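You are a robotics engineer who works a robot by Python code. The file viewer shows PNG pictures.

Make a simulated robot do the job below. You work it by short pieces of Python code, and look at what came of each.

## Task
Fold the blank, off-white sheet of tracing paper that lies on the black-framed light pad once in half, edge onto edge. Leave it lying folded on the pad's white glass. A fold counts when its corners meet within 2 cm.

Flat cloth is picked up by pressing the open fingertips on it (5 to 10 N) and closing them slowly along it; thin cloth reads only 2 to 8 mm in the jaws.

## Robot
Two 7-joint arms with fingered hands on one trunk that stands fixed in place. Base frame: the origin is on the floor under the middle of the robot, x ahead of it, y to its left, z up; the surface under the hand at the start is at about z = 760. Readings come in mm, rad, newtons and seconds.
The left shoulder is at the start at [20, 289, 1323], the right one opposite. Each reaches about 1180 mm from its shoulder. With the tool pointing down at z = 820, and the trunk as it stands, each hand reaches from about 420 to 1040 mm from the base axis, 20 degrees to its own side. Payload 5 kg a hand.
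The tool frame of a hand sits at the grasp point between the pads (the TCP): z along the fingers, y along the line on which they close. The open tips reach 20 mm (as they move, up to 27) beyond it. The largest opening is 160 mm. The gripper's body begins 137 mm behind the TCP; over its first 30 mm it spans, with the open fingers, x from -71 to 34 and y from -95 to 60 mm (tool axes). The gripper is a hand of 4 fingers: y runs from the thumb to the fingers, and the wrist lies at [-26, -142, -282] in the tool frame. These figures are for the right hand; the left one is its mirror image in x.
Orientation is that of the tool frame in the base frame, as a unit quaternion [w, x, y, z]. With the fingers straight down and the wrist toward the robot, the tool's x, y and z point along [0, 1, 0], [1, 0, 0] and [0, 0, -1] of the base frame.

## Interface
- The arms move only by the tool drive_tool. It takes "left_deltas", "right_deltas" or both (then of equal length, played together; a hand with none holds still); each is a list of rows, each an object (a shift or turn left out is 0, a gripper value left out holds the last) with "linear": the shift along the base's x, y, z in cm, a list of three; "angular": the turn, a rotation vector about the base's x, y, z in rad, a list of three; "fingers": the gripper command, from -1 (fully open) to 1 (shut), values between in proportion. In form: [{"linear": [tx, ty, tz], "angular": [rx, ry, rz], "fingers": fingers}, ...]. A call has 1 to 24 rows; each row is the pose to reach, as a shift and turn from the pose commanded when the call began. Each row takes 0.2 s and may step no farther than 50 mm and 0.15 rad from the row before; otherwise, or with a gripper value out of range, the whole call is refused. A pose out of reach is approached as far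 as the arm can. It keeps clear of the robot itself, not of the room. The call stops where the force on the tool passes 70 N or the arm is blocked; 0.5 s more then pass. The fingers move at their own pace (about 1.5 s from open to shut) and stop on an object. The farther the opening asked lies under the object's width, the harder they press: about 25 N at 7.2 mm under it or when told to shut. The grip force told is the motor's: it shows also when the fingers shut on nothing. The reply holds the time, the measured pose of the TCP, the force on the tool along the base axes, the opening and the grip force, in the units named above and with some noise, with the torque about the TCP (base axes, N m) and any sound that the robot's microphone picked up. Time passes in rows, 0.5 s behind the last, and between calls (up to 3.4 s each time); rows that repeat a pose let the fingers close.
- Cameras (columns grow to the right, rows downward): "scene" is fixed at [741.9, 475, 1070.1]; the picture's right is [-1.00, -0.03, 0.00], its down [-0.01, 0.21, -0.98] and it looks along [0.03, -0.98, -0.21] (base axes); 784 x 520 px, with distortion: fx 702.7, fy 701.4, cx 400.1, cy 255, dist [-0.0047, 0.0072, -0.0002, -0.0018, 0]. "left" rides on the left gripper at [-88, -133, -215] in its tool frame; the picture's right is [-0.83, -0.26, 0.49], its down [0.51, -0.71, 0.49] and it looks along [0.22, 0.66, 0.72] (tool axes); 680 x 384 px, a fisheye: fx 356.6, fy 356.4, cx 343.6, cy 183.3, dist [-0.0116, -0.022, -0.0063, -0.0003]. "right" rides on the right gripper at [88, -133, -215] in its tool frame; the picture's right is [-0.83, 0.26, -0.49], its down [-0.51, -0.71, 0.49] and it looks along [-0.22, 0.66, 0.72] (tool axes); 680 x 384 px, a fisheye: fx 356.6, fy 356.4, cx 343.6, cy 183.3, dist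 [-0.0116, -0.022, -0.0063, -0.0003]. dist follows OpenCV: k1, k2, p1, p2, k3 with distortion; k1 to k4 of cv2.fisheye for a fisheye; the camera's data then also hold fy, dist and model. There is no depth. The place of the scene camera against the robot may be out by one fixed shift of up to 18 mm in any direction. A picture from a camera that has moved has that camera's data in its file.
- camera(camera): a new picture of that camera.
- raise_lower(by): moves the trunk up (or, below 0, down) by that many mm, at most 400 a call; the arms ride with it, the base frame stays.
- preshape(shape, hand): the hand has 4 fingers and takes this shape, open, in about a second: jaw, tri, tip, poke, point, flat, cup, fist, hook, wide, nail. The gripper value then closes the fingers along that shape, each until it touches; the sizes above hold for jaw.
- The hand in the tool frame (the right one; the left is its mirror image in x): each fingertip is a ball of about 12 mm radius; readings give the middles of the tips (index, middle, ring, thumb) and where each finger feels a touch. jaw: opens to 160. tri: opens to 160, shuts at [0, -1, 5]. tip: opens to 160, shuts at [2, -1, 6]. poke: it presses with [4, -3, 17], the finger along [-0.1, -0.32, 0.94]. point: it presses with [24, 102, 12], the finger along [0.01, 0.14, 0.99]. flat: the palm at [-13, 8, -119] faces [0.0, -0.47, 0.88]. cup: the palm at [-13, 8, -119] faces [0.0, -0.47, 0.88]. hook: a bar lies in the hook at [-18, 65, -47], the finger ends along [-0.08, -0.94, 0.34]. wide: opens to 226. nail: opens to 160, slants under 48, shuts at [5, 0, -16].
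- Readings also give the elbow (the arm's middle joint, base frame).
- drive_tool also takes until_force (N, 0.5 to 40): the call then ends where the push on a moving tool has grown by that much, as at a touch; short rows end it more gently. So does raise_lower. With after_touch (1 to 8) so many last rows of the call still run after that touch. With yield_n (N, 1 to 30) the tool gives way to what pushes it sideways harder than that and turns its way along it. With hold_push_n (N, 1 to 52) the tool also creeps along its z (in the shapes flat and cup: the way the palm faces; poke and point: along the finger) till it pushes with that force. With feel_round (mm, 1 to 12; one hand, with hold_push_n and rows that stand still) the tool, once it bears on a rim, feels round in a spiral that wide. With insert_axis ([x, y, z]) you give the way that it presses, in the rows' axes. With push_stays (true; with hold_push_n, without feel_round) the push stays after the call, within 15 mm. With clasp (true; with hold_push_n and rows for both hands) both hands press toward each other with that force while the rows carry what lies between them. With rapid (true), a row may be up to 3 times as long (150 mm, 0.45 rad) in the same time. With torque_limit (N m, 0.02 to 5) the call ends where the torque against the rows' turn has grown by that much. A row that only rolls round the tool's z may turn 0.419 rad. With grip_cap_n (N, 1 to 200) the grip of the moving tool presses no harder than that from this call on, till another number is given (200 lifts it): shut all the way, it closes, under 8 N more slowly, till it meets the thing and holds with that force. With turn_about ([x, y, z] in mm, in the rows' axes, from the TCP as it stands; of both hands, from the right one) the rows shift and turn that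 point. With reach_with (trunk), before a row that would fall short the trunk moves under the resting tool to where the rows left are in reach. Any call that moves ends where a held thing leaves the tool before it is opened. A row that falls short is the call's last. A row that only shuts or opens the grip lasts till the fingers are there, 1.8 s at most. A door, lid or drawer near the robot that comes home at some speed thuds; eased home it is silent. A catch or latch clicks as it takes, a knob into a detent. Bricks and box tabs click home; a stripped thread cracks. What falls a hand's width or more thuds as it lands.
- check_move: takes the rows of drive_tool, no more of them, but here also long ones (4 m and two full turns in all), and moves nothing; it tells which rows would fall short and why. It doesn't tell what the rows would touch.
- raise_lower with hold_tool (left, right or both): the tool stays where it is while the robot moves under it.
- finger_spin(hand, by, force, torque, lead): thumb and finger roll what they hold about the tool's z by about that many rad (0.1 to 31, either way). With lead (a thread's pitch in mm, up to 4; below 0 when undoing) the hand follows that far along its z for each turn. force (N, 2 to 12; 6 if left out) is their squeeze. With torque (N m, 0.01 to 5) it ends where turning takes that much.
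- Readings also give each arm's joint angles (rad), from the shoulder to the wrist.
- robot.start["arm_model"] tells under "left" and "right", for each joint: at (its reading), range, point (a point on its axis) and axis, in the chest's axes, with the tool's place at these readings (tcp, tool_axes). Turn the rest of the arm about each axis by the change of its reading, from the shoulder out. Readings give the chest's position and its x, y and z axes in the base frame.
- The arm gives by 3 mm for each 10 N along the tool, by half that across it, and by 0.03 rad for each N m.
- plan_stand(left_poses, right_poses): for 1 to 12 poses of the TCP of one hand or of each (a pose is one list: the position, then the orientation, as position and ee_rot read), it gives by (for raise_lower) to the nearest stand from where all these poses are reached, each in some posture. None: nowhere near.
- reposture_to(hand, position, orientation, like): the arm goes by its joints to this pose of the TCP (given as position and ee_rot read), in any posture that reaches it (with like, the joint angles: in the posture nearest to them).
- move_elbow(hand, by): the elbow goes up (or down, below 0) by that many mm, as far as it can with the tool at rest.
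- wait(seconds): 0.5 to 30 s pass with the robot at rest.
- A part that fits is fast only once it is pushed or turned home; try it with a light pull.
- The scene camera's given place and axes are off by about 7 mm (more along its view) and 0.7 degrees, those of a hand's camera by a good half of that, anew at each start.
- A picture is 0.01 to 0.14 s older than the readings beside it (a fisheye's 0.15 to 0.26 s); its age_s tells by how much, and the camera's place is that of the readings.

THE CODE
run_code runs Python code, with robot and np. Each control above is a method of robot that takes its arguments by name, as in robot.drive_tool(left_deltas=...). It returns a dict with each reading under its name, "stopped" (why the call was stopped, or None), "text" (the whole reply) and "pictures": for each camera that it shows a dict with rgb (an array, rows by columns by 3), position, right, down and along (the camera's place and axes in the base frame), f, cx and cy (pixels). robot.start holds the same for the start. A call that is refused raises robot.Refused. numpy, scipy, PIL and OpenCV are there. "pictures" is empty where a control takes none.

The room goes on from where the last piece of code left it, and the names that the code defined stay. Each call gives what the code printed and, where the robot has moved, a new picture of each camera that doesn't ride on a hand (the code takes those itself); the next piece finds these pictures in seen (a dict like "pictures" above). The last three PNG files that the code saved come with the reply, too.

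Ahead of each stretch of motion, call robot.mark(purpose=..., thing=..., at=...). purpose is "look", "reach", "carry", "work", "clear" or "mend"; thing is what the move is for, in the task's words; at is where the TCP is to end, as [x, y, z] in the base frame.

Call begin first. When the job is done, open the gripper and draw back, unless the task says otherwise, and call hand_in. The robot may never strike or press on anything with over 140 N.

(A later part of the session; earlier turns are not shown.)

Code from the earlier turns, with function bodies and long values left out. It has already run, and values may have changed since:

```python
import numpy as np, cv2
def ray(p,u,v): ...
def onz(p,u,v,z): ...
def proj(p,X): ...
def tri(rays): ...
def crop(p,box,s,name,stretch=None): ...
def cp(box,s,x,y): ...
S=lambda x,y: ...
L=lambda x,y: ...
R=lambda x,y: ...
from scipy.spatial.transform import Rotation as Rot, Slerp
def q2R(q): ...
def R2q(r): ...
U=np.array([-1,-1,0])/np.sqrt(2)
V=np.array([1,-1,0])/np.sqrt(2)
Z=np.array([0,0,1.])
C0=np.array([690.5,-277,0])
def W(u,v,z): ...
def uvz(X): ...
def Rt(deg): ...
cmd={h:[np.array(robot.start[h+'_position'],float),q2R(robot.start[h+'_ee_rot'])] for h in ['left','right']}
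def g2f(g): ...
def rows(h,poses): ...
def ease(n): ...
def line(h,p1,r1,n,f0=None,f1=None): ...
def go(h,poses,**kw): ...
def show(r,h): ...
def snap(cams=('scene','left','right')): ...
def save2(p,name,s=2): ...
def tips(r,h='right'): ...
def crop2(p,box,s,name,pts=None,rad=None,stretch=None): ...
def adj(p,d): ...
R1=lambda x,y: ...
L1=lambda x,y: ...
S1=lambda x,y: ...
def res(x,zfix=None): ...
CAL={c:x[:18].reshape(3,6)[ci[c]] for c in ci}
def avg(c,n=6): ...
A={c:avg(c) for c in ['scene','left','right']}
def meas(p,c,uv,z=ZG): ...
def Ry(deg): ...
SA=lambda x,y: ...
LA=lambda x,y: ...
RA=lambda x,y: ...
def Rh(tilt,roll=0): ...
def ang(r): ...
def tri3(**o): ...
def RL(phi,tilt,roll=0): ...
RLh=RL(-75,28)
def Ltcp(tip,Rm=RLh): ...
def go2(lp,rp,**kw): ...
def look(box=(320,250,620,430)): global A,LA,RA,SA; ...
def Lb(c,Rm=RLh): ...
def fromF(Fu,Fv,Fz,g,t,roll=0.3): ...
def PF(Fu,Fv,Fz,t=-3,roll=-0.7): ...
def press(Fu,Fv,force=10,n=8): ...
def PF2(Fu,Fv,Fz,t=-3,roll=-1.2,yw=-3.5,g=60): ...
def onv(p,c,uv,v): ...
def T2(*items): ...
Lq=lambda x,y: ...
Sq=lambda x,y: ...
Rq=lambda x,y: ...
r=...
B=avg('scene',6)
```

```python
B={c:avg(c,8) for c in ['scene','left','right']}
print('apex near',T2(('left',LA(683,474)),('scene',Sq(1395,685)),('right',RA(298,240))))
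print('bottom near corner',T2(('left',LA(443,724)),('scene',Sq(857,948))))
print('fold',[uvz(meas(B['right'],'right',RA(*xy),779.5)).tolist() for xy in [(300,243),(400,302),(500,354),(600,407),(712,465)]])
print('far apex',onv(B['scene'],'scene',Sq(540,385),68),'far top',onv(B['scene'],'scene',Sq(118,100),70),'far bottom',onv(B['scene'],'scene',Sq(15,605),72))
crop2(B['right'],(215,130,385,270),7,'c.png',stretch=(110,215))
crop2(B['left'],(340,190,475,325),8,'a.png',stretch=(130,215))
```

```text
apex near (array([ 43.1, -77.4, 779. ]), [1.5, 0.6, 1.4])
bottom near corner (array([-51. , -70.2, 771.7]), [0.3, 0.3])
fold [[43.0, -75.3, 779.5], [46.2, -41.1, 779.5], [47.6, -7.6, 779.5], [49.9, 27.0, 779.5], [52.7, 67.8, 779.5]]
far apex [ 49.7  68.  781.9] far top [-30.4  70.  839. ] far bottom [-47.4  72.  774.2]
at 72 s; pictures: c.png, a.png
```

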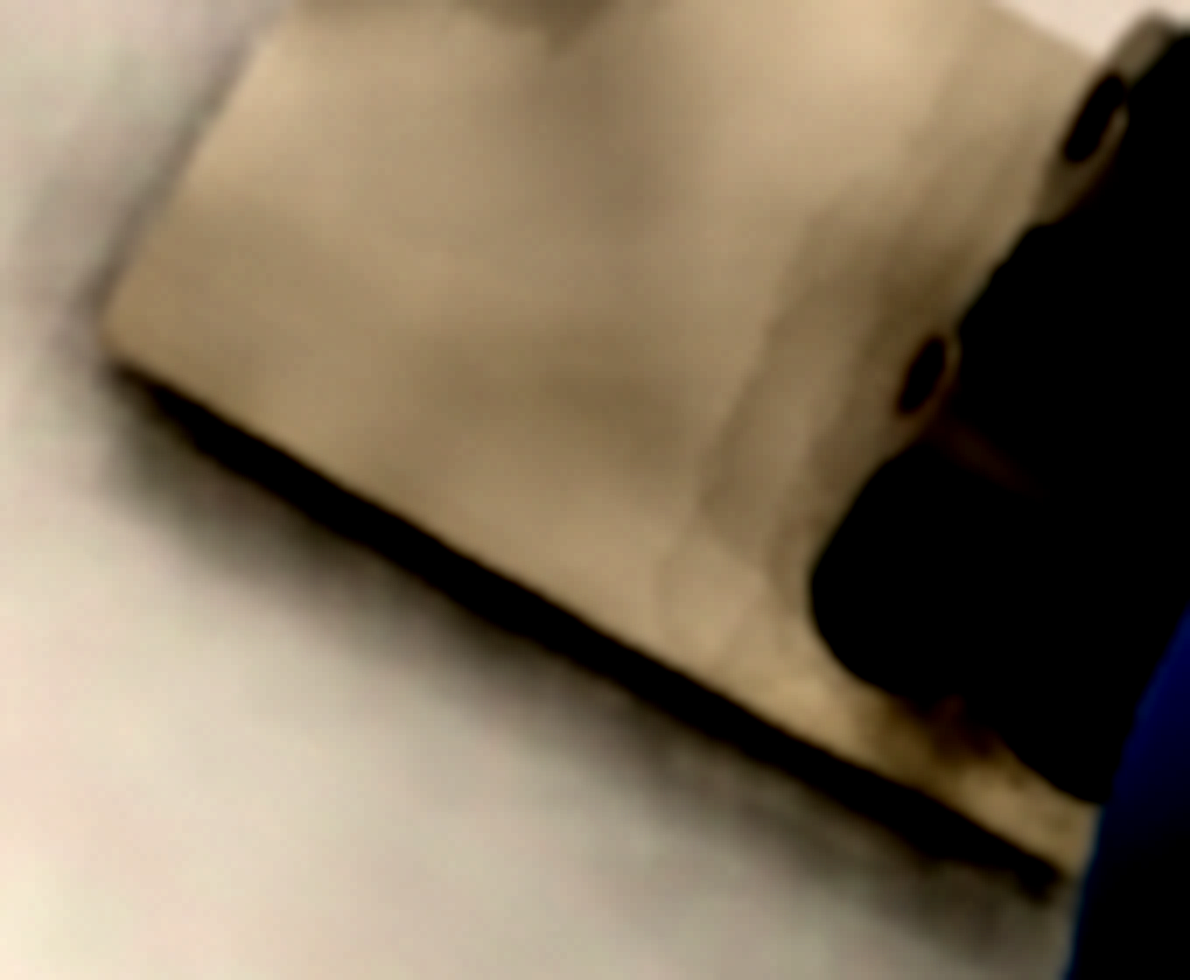

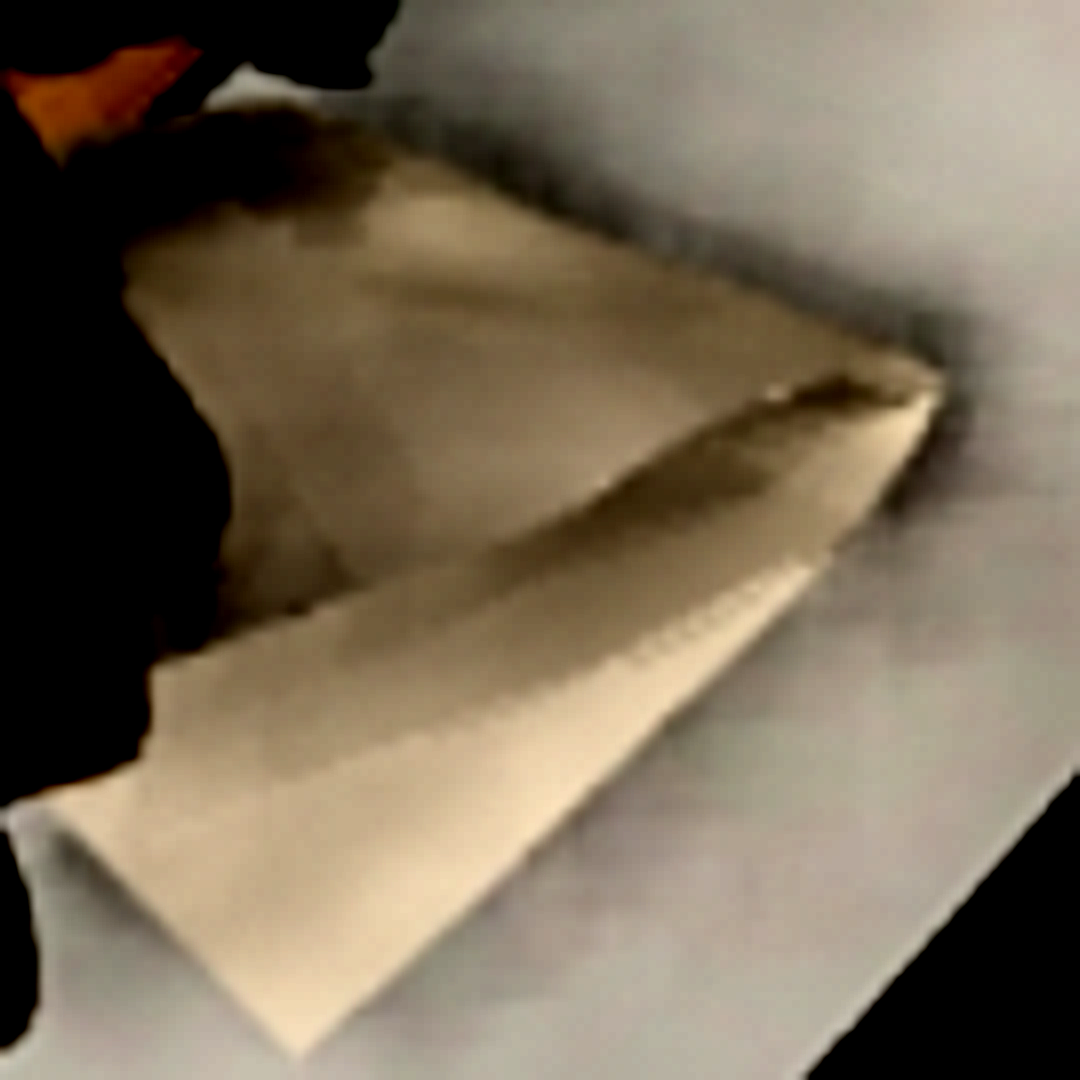

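```python
robot.mark(purpose='work',thing='sheet of tracing paper',at=[float(x) for x in PF2(47.5,35,787)[0]])
r=go('right',[PF2(47,34,817,yw=-4),PF2(47.5,35,809,yw=-4),PF2(47.5,35,801,yw=-4),PF2(47.5,35,795,yw=-4)])
r=press(47.5,35,force=14,n=9)
look()
B=avg('scene',6); crop2(B,(395,290,565,400),9,'a.png',stretch=(100,230))
```

```text
t 72.9 stopped None uvz [ 89.4  31.7 797. ] F [-0.3, -0.4, 0.0] T [0.05, 0.02, -0.03] gap 59.4 grip 0.1
 tips tool [[11.0, 41.6, 6.3], [-19.1, 43.0, 5.8], [-48.0, 42.9, 0.8], [-0.7, -43.2, 4.3]]
 tips uvz [[47.5, 23.5, 788.7], [48.2, 53.6, 788.6], [50.1, 82.5, 793.1], [132.7, 29.3, 794.9]]
t 75.3 stopped None uvz [ 88.   32.2 793.2] F [-4.6, -0.1, 13.1] T [0.29, -0.39, 0.16] gap 61.1 grip 0.1
 tips tool [[10.5, 44.0, 6.2], [-19.1, 43.0, 5.8], [-48.0, 42.9, 0.8], [-0.7, -43.2, 4.3]]
 tips uvz [[43.6, 24.5, 785.7], [46.7, 54.0, 785.5], [48.6, 82.9, 789.9], [131.3, 29.8, 790.4]]
  | left_mean force: [-0.14, 0.06, -0.17]
  | right_mean force: [-4.39, -0.72, 16.23]
  | right_touch: [[16.8, 46.5, 20.6], [-23.0, 39.4, 19.8], -, -]
tilt -1.93 roll -1.29 | torque V 0.481 U 0.071 | force U 3.6 V -2.6 Z 16.2
at 76 s; pictures: scene, b.png, c.png, a.png
```

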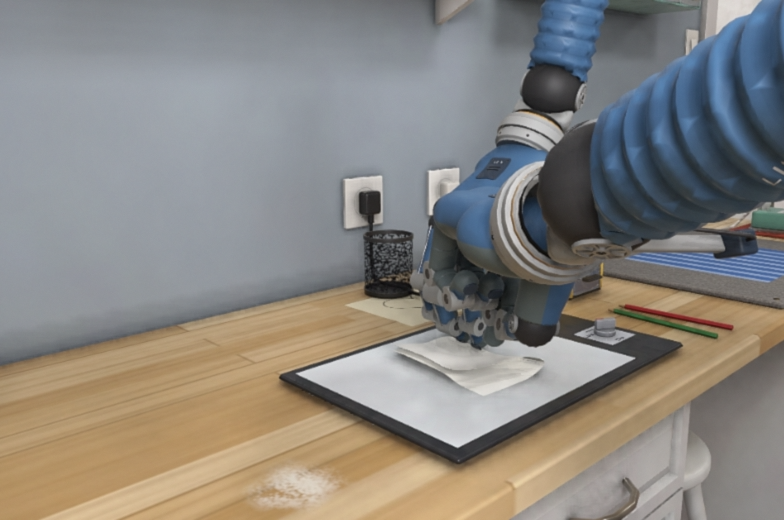

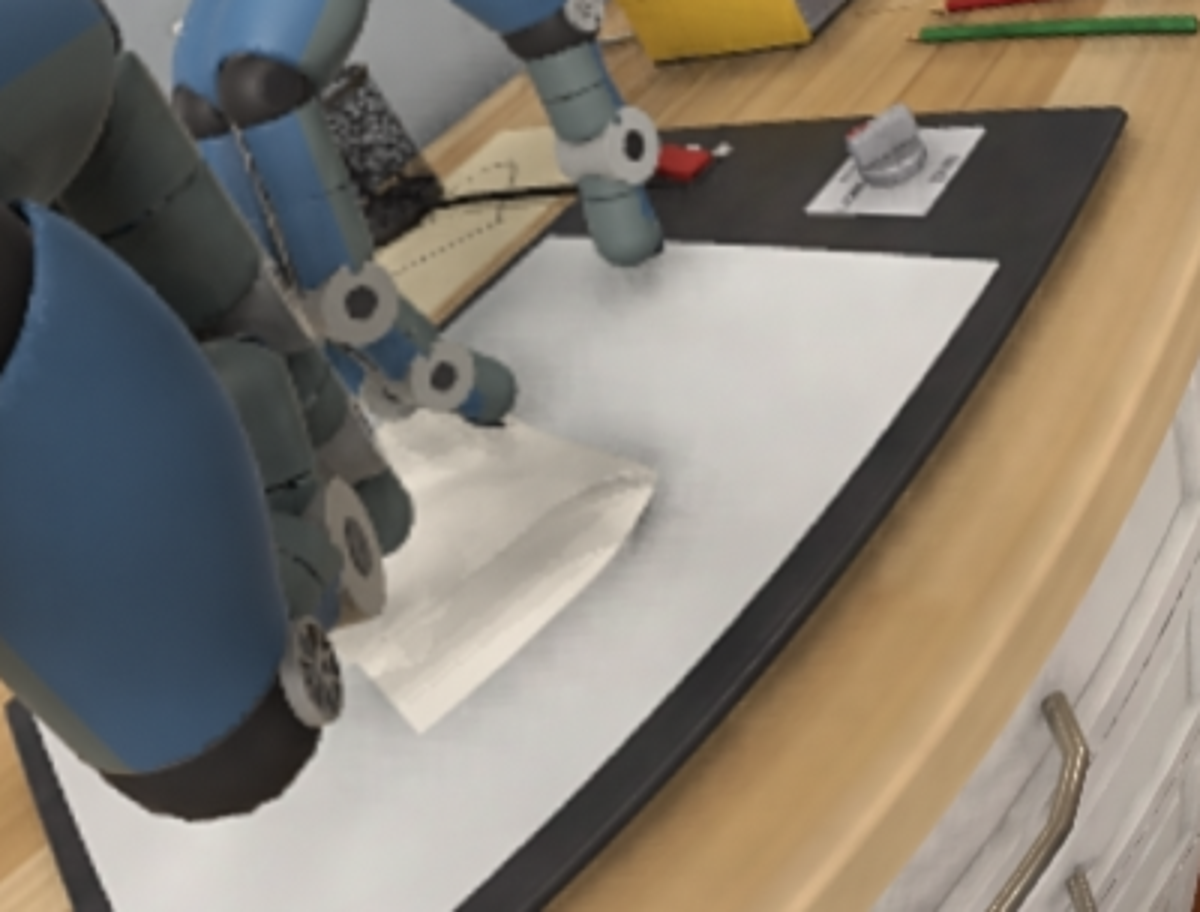

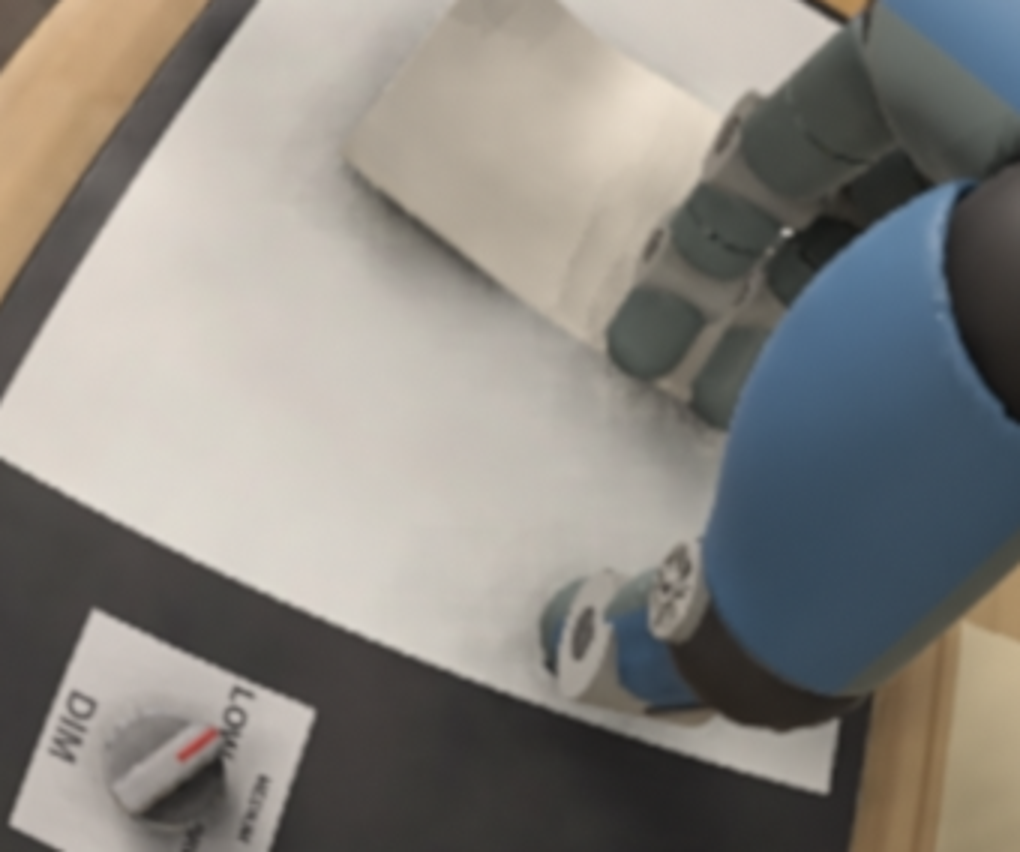

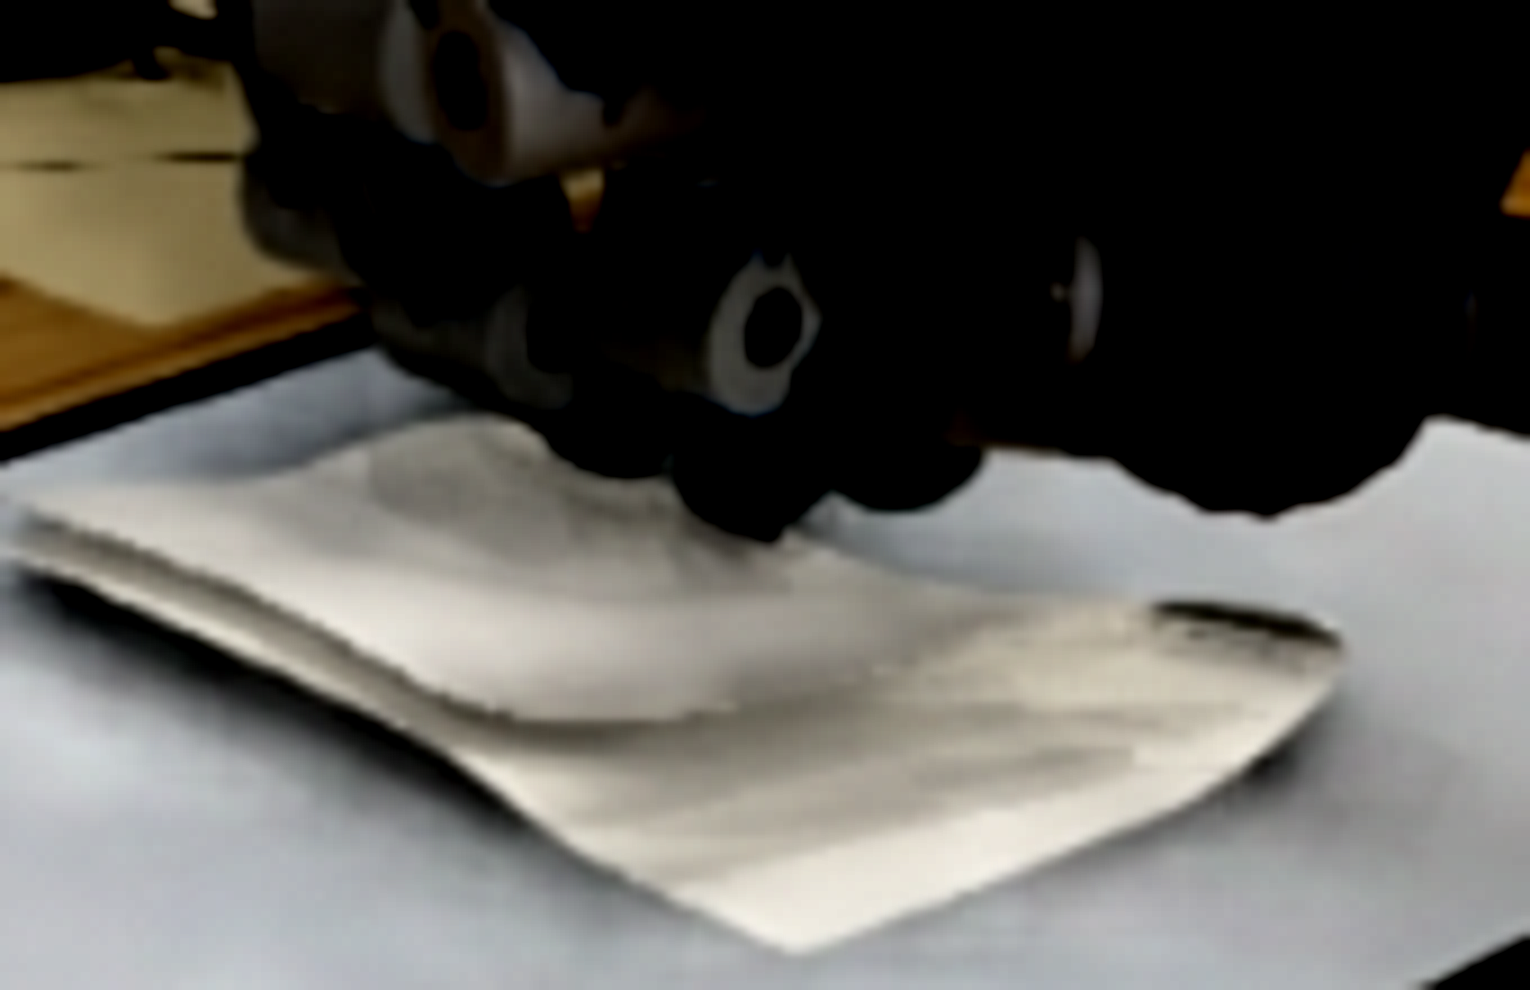

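```python
r=go('right',[PF2(46,34,790,yw=-4),PF2(46,34,798,yw=-4),PF2(46,34,807,yw=-4),PF2(46,34,815,yw=-4),PF2(46,34,821,yw=-4),PF2(46,34,823,yw=-4)])
look()
B={c:avg(c,6) for c in ['scene','left','right']}; crop2(B['scene'],(385,290,555,400),9,'a.png',stretch=(100,230)); Sq=lambda x,y:cp((385,290),9,x,y)
```

```text
t 77.2 stopped None uvz [ 89.7  30.9 826.7] F [-0.6, -0.7, -0.5] T [0.0, -0.01, 0.01] gap 59.3 grip 0.1
 tips tool [[10.4, 42.2, 6.4], [-19.9, 42.1, 6.4], [-48.0, 42.9, 0.8], [-0.7, -43.2, 4.3]]
 tips uvz [[47.3, 23.4, 818.3], [49.6, 53.6, 817.7], [50.6, 81.8, 822.7], [133.0, 28.4, 824.7]]
at 77 s; pictures: scene, b.png, c.png, a.png
```

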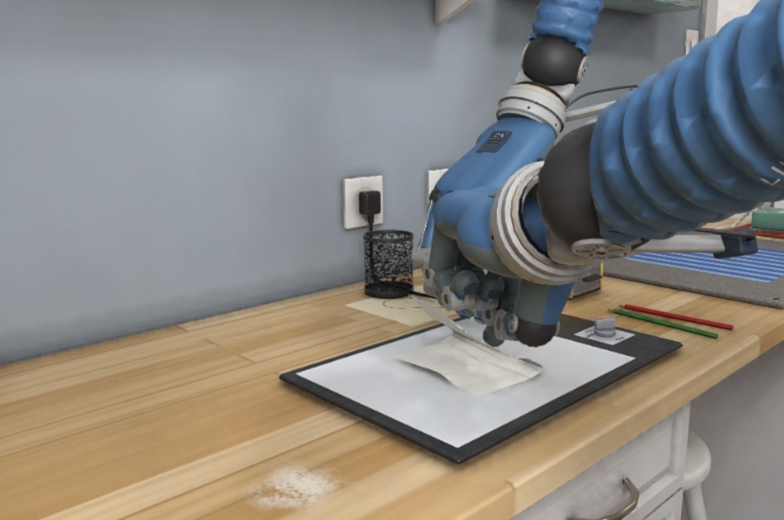

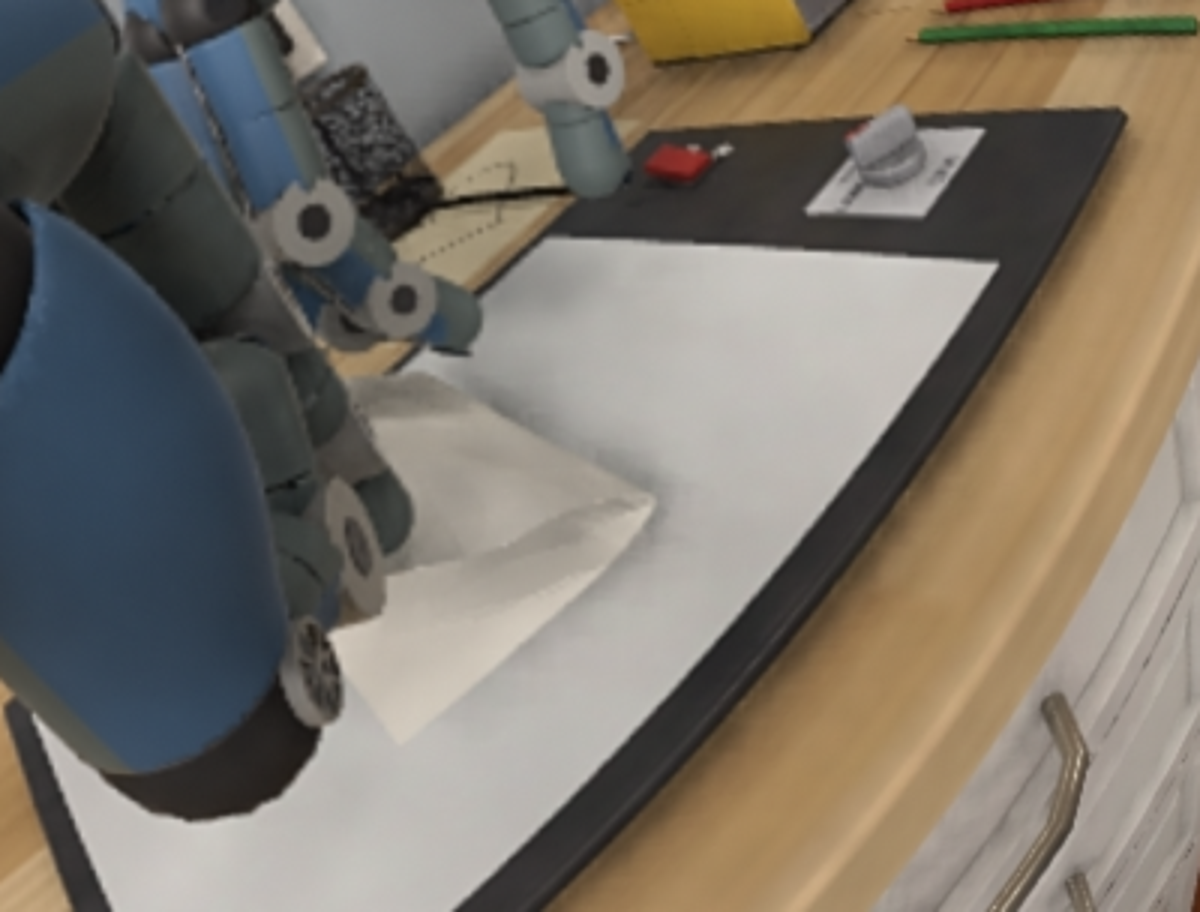

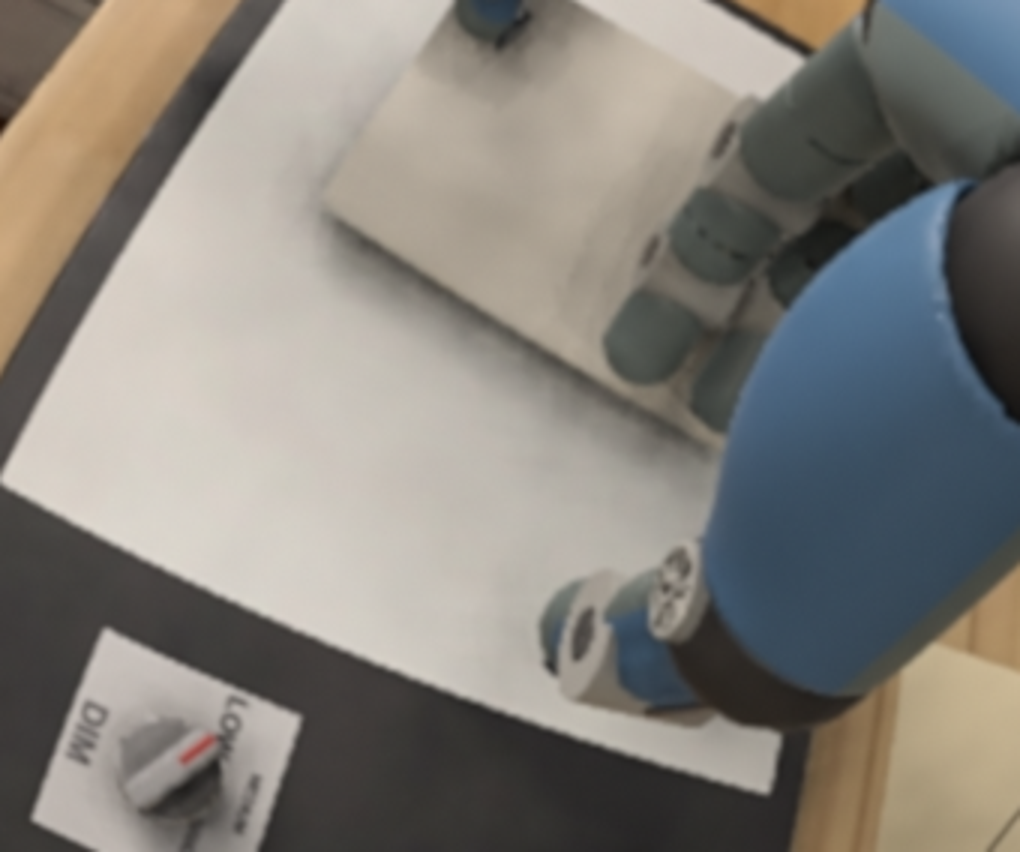

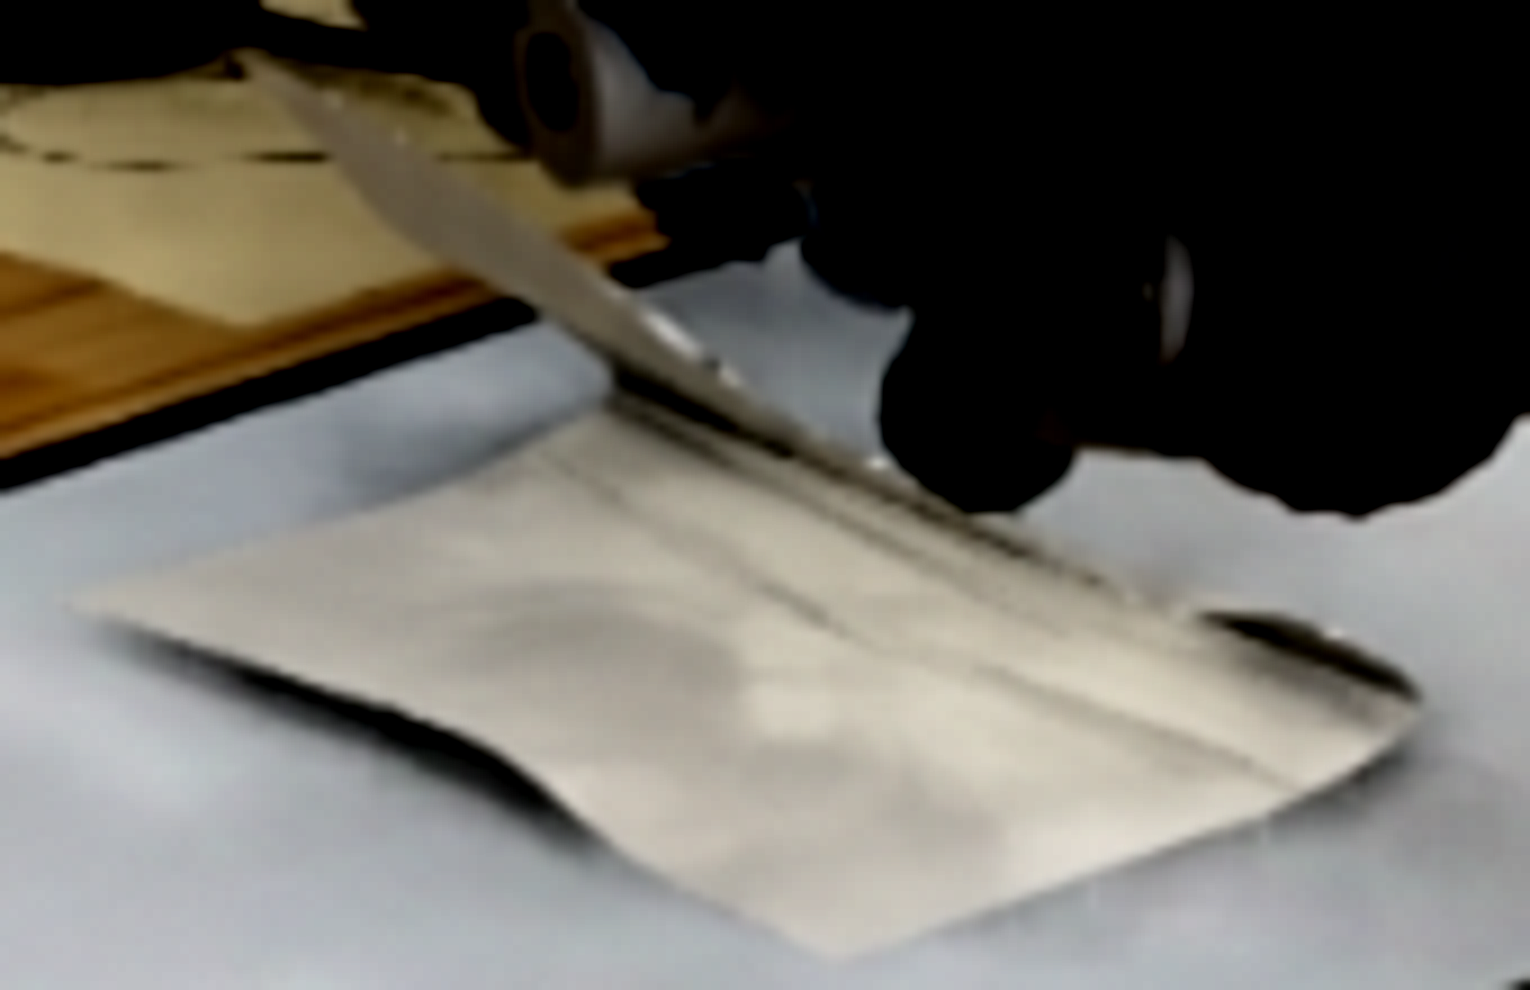

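```python
fp=np.array([uvz(meas(B['right'],'right',RA(*xy),779.5)) for xy in [(324,210),(420,270),(520,330),(620,390),(712,448)]]); print(fp)
kf=np.polyfit(fp[:,1],fp[:,0],1); print(kf)
print('far top',onv(B['scene'],'scene',Sq(235,48),70),'far bottom',onv(B['scene'],'scene',Sq(60,602),72))
ui=np.polyval(kf,60)-9; yw=-np.degrees(np.arctan(kf[0])); Fu=ui+11*kf[0]-0.5
print('index u',ui,'yaw',yw)
robot.mark(purpose='work',thing='sheet of tracing paper',at=[float(x) for x in PF2(Fu,72,787,yw=yw)[0]])
rp=[PF2(46,42,823,yw=yw),PF2(45,55,821,yw=yw,roll=-0.5),PF2(Fu+3,66,816,yw=yw,roll=0),PF2(Fu+1,71,809,yw=yw,roll=0.5),PF2(Fu,72,802,yw=yw,roll=1),PF2(Fu,72,796,yw=yw,roll=1)]
r=go('right',rp)
p,Rm=cmd['right']
r=go('right',[(p-Z*min(2.5*(i+1),6),Rm,None) for i in range(6)],hold_push_n=10,push_stays=True); ang(r); cmd['right'][1]=Rm
look()
```

```text
[[ 32.8 -74.9 779.5]
 [ 36.7 -40.6 779.5]
 [ 40.5  -5.3 779.5]
 [ 44.7  30.8 779.5]
 [ 50.1  65.8 779.5]]
[ 0.12076067 41.54448166]
far top [-25.5  70.  845. ] far bottom [-55.3  72.  776.7]
index u 39.79012202501171 yaw -6.88573418939978
t 78.8 stopped None uvz [ 84.3  64.6 797. ] F [0.2, -1.0, 0.3] T [0.0, 0.03, -0.03] gap 59.3 grip 0.0
 tips tool [[10.4, 42.2, 6.4], [-19.9, 42.1, 6.4], [-48.0, 42.9, 0.8], [-0.7, -43.2, 4.3]]
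 tips uvz [[41.5, 59.4, 788.4], [45.2, 89.5, 788.9], [47.5, 117.4, 795.0], [127.4, 60.2, 794.8]]
t 80.6 stopped None uvz [ 82.8  67.  793.7] F [-2.9, -0.4, 11.2] T [0.44, -0.17, 0.06] gap 59.2 grip 0.0
 tips tool [[11.1, 41.8, 5.7], [-18.8, 42.9, 6.1], [-48.0, 42.9, 0.8], [-0.7, -43.2, 4.3]]
 tips uvz [[40.2, 60.8, 786.7], [42.5, 90.6, 786.7], [45.7, 119.6, 792.5], [125.9, 62.7, 790.6]]
  | left_mean force: [0.23, 0.08, -0.03]
  | right_mean force: [-2.45, -0.38, 13.22]
  | right_touch: [[17.1, 42.4, 21.2], -, -, -]
tilt -1.64 roll 0.83 | torque V 0.431 U -0.191 | force U 2.0 V -1.5 Z 13.2
at 81 s; pictures: scene, a.png, b.png, c.png
```

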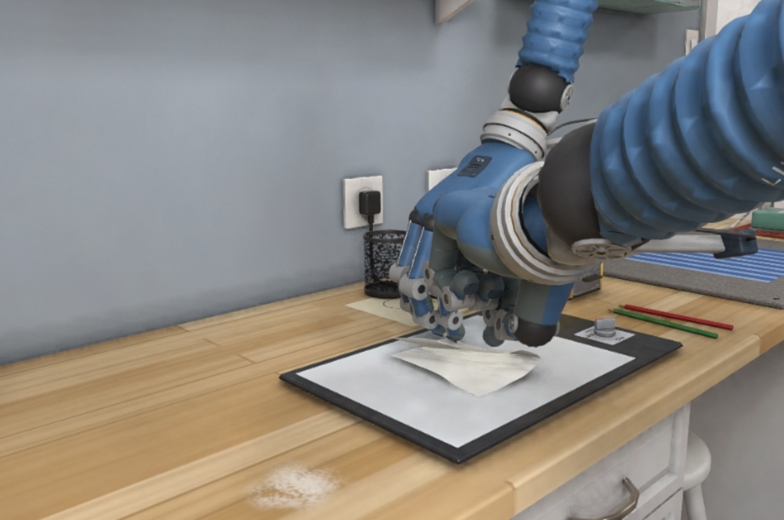

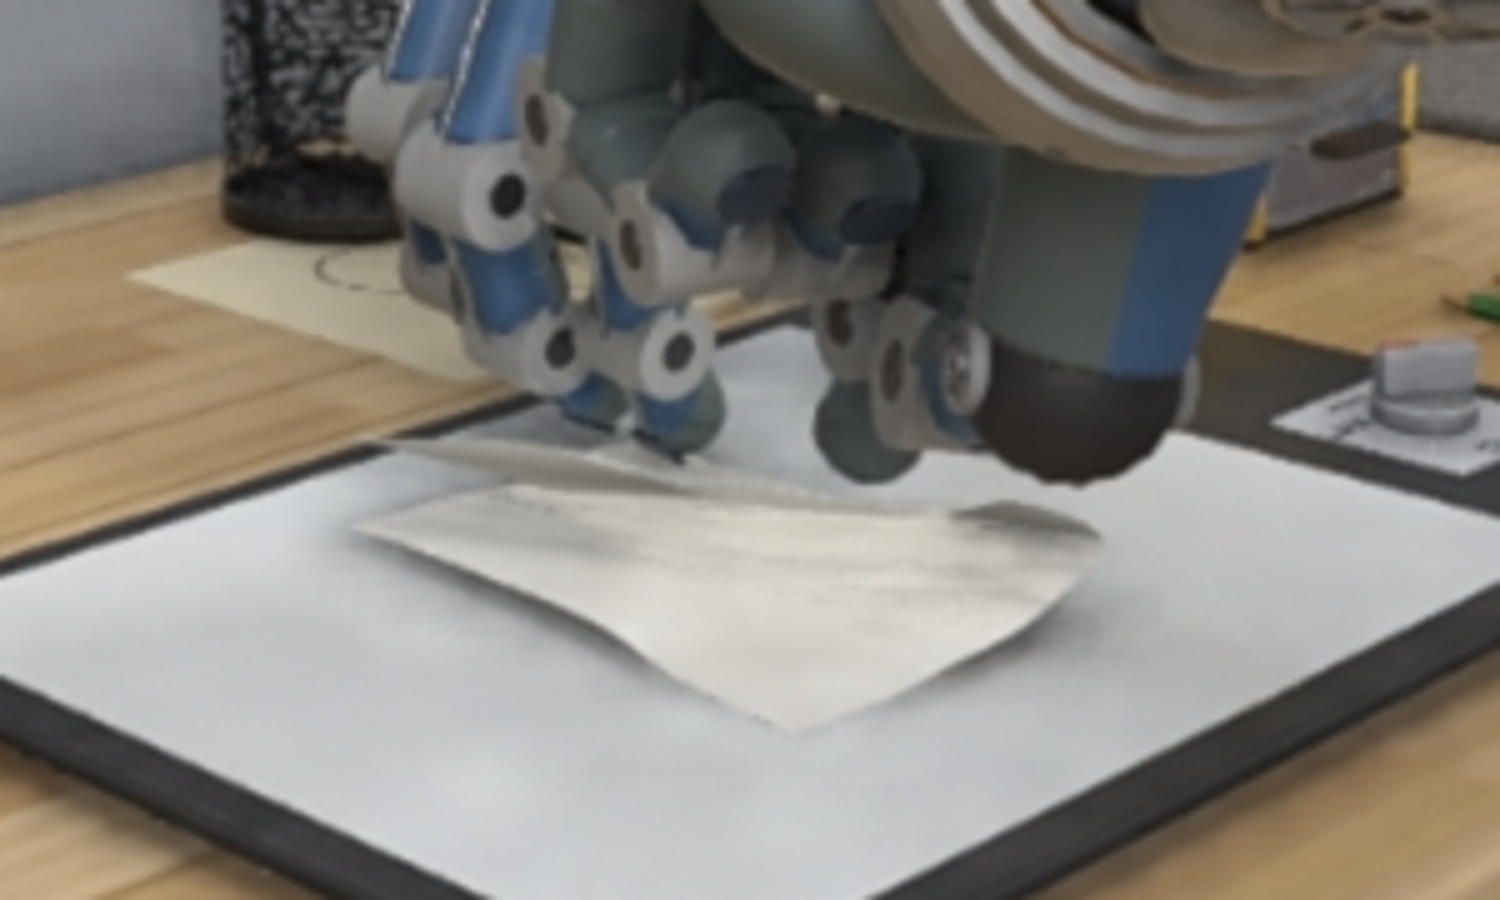

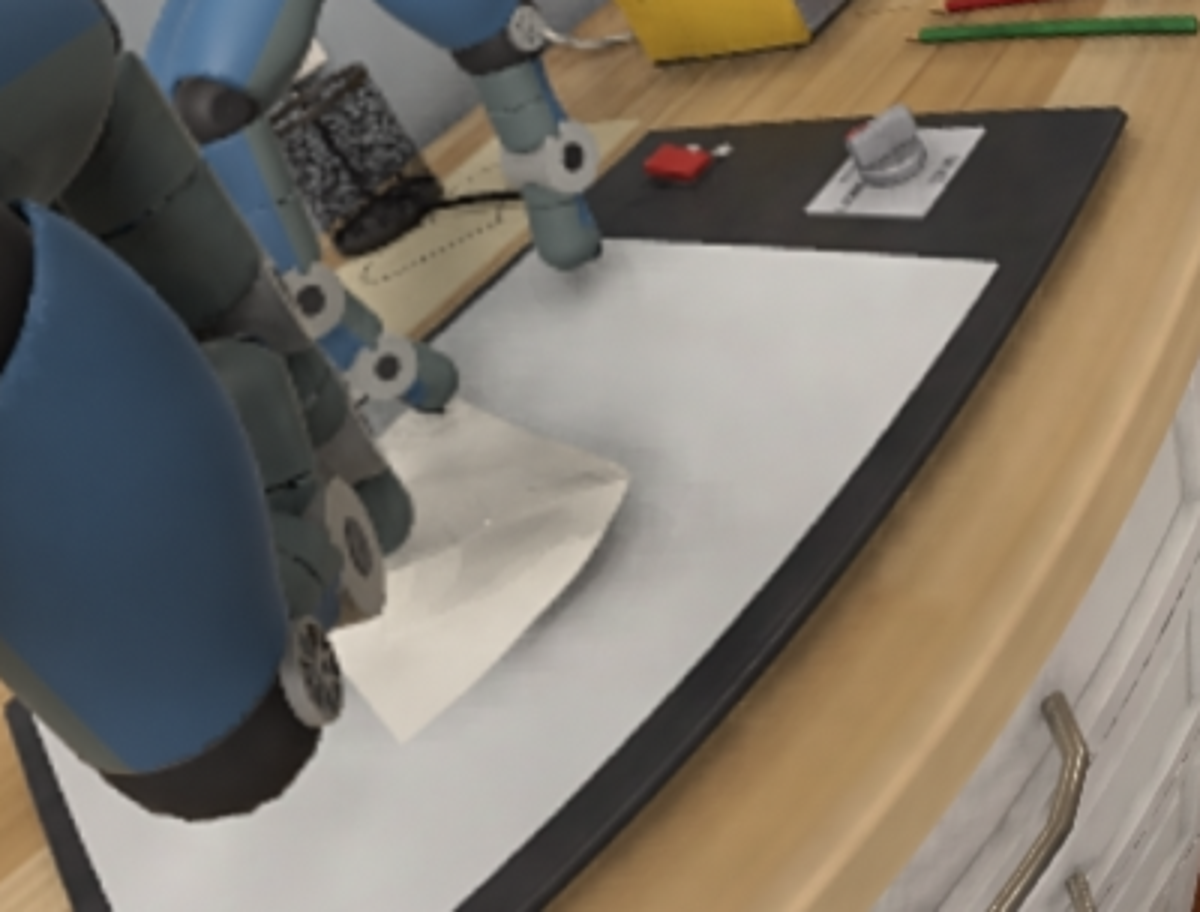

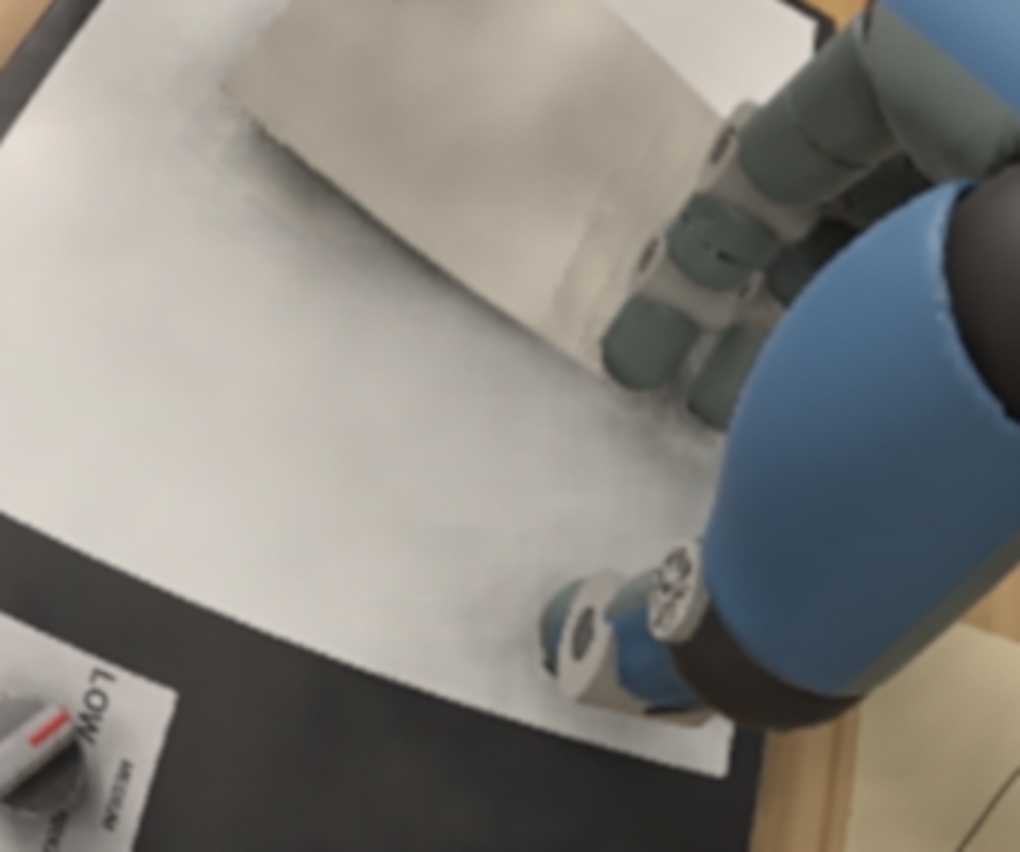

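```python
an,e=tri3(scene=(1102,540),left=(628,470),right=(222,88)); print('apex near',an,e)
for xy,z in [((330,190),785),((430,265),780),((520,325),776),((595,372),774)]: print(uvz(meas(A['right'],'right',RA(*xy),z)))
for xy,z in [((545,440),780),((462,400),774)]: print('L',uvz(meas(A['left'],'left',LA(*xy),z)))
RLs=RL(-60,35)
def LB(u,v,z,Rm=None): 
    Rm=RLs if Rm is None else Rm
    return (Lb(W(u,v,z),Rm),Rm,None)
print(cmd['left'][0], uvz(cmd['left'][0]))
print(robot.check_move(left_deltas=rows('left',[LB(0,-35,825),LB(30,0,800),LB(30,0,785),LB(22,-80,785)]))['text'])
```

```text
apex near [ 31.5 -73.2 790.4] [0.8, 1.0, 0.3]
[ 41.5 -35.4 785. ]
[ 45.9  -2.9 780. ]
[ 48.7  26.7 776. ]
[ 51.3  51.7 774. ]
L [ 39.3 -17.9 780. ]
L [ 48.9  53.  774. ]
[ 676.9 -205.5  832.9] [-40.9 -60.2 832.9]
every row is in reach
left fingertips at the last pose, as now bent (base frame): [[618.0, -237.0, 784.0], [611.0, -181.0, 844.0], [631.0, -157.0, 850.0], [591.0, -199.0, 837.0]]
at 81 s; pictures: scene
```

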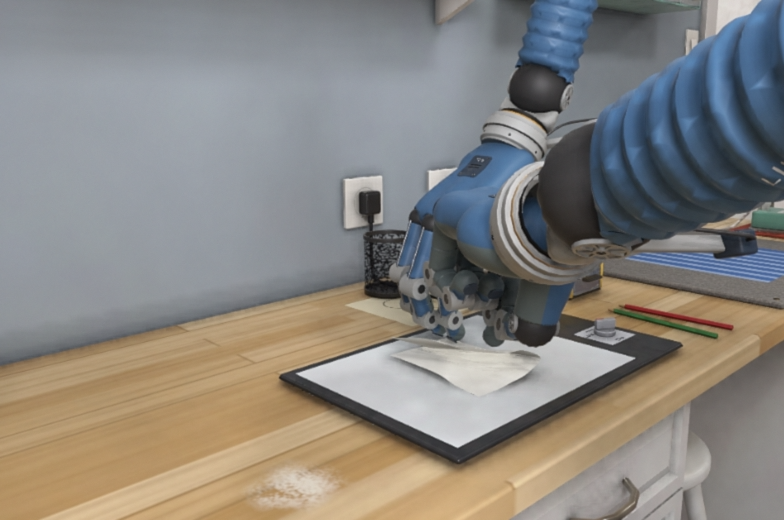

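```python
robot.mark(purpose='work',thing='sheet of tracing paper',at=[float(x) for x in LB(26.5,-74,785)[0]])
def mixR(s): return Rot.from_rotvec((RLs*RLh.inv()).as_rotvec()*s)*RLh
lp=[LB(*c,mixR(s)) for c,s in [((-29,-55,833),.1),((-17,-47,835),.3),((0,-35,831),.55),((17,-21,823),.8),((29,-10,812),.95),((34.5,-4,802),1),((35.6,-3,793),1)]]
r=go('left',lp)
p=cmd['left'][0]
lp=[(p-Z*d,RLs,None) for d in (3,6,7,7)]+[(p-Z*7-V*d-U*0.13*d,RLs,None) for d in (3,8,13,18,23,28,32)]
r=go('left',lp,hold_push_n=6); show(r,'right'); cmd['left'][1]=RLs
look()
```

```text
t 83.1 stopped None uvz [ 29.1  -6.4 795. ] F [0.0, 0.6, 0.2] T [-0.04, -0.03, 0.02] gap 0.2 grip 0.0
 tips tool [[-4.4, 2.2, 4.6], [16.2, -6.8, -74.4], [45.1, -11.4, -85.8], [-9.6, -5.0, -65.1]]
 tips uvz [[34.6, -3.2, 792.5], [0.4, -48.9, 851.7], [-30.2, -51.2, 858.2], [27.1, -49.1, 845.2]]
  | right_touch: [[17.5, 44.2, 20.8], -, -, -]
t 86.0 stopped None uvz [ 25.8 -29.3 787. ] F [4.1, -4.7, 13.4] T [-0.11, 0.02, 0.02] gap 0.2 grip 0.1
 tips tool [[-4.9, 3.4, 4.7], [16.2, -6.8, -74.4], [45.1, -11.4, -85.8], [-9.6, -5.0, -65.1]]
 tips uvz [[32.0, -25.3, 785.2], [-2.9, -72.6, 843.1], [-33.5, -75.0, 849.6], [23.8, -72.6, 836.8]]
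  | left_touch: [[-5.1, -3.3, 14.9], -, -, -]
  | right_touch: [[17.1, 44.5, 21.3], -, -, -]
t 86.0 stopped None uvz [ 83.7  66.2 794.3] F [-4.9, -3.0, 9.2] T [0.34, -0.11, 0.12] gap 59.1 grip 0.2
 tips tool [[10.3, 42.6, 6.9], [-18.8, 42.9, 6.1], [-48.0, 42.9, 0.8], [-0.7, -43.2, 4.3]]
 tips uvz [[40.5, 61.0, 785.8], [43.5, 89.9, 787.0], [46.8, 118.9, 792.8], [126.8, 61.9, 791.5]]
  | left_touch: [[-5.1, -3.3, 14.9], -, -, -]
  | right_touch: [[17.1, 44.5, 21.3], -, -, -]
at 86 s; pictures: scene, a.png, b.png, c.png
```

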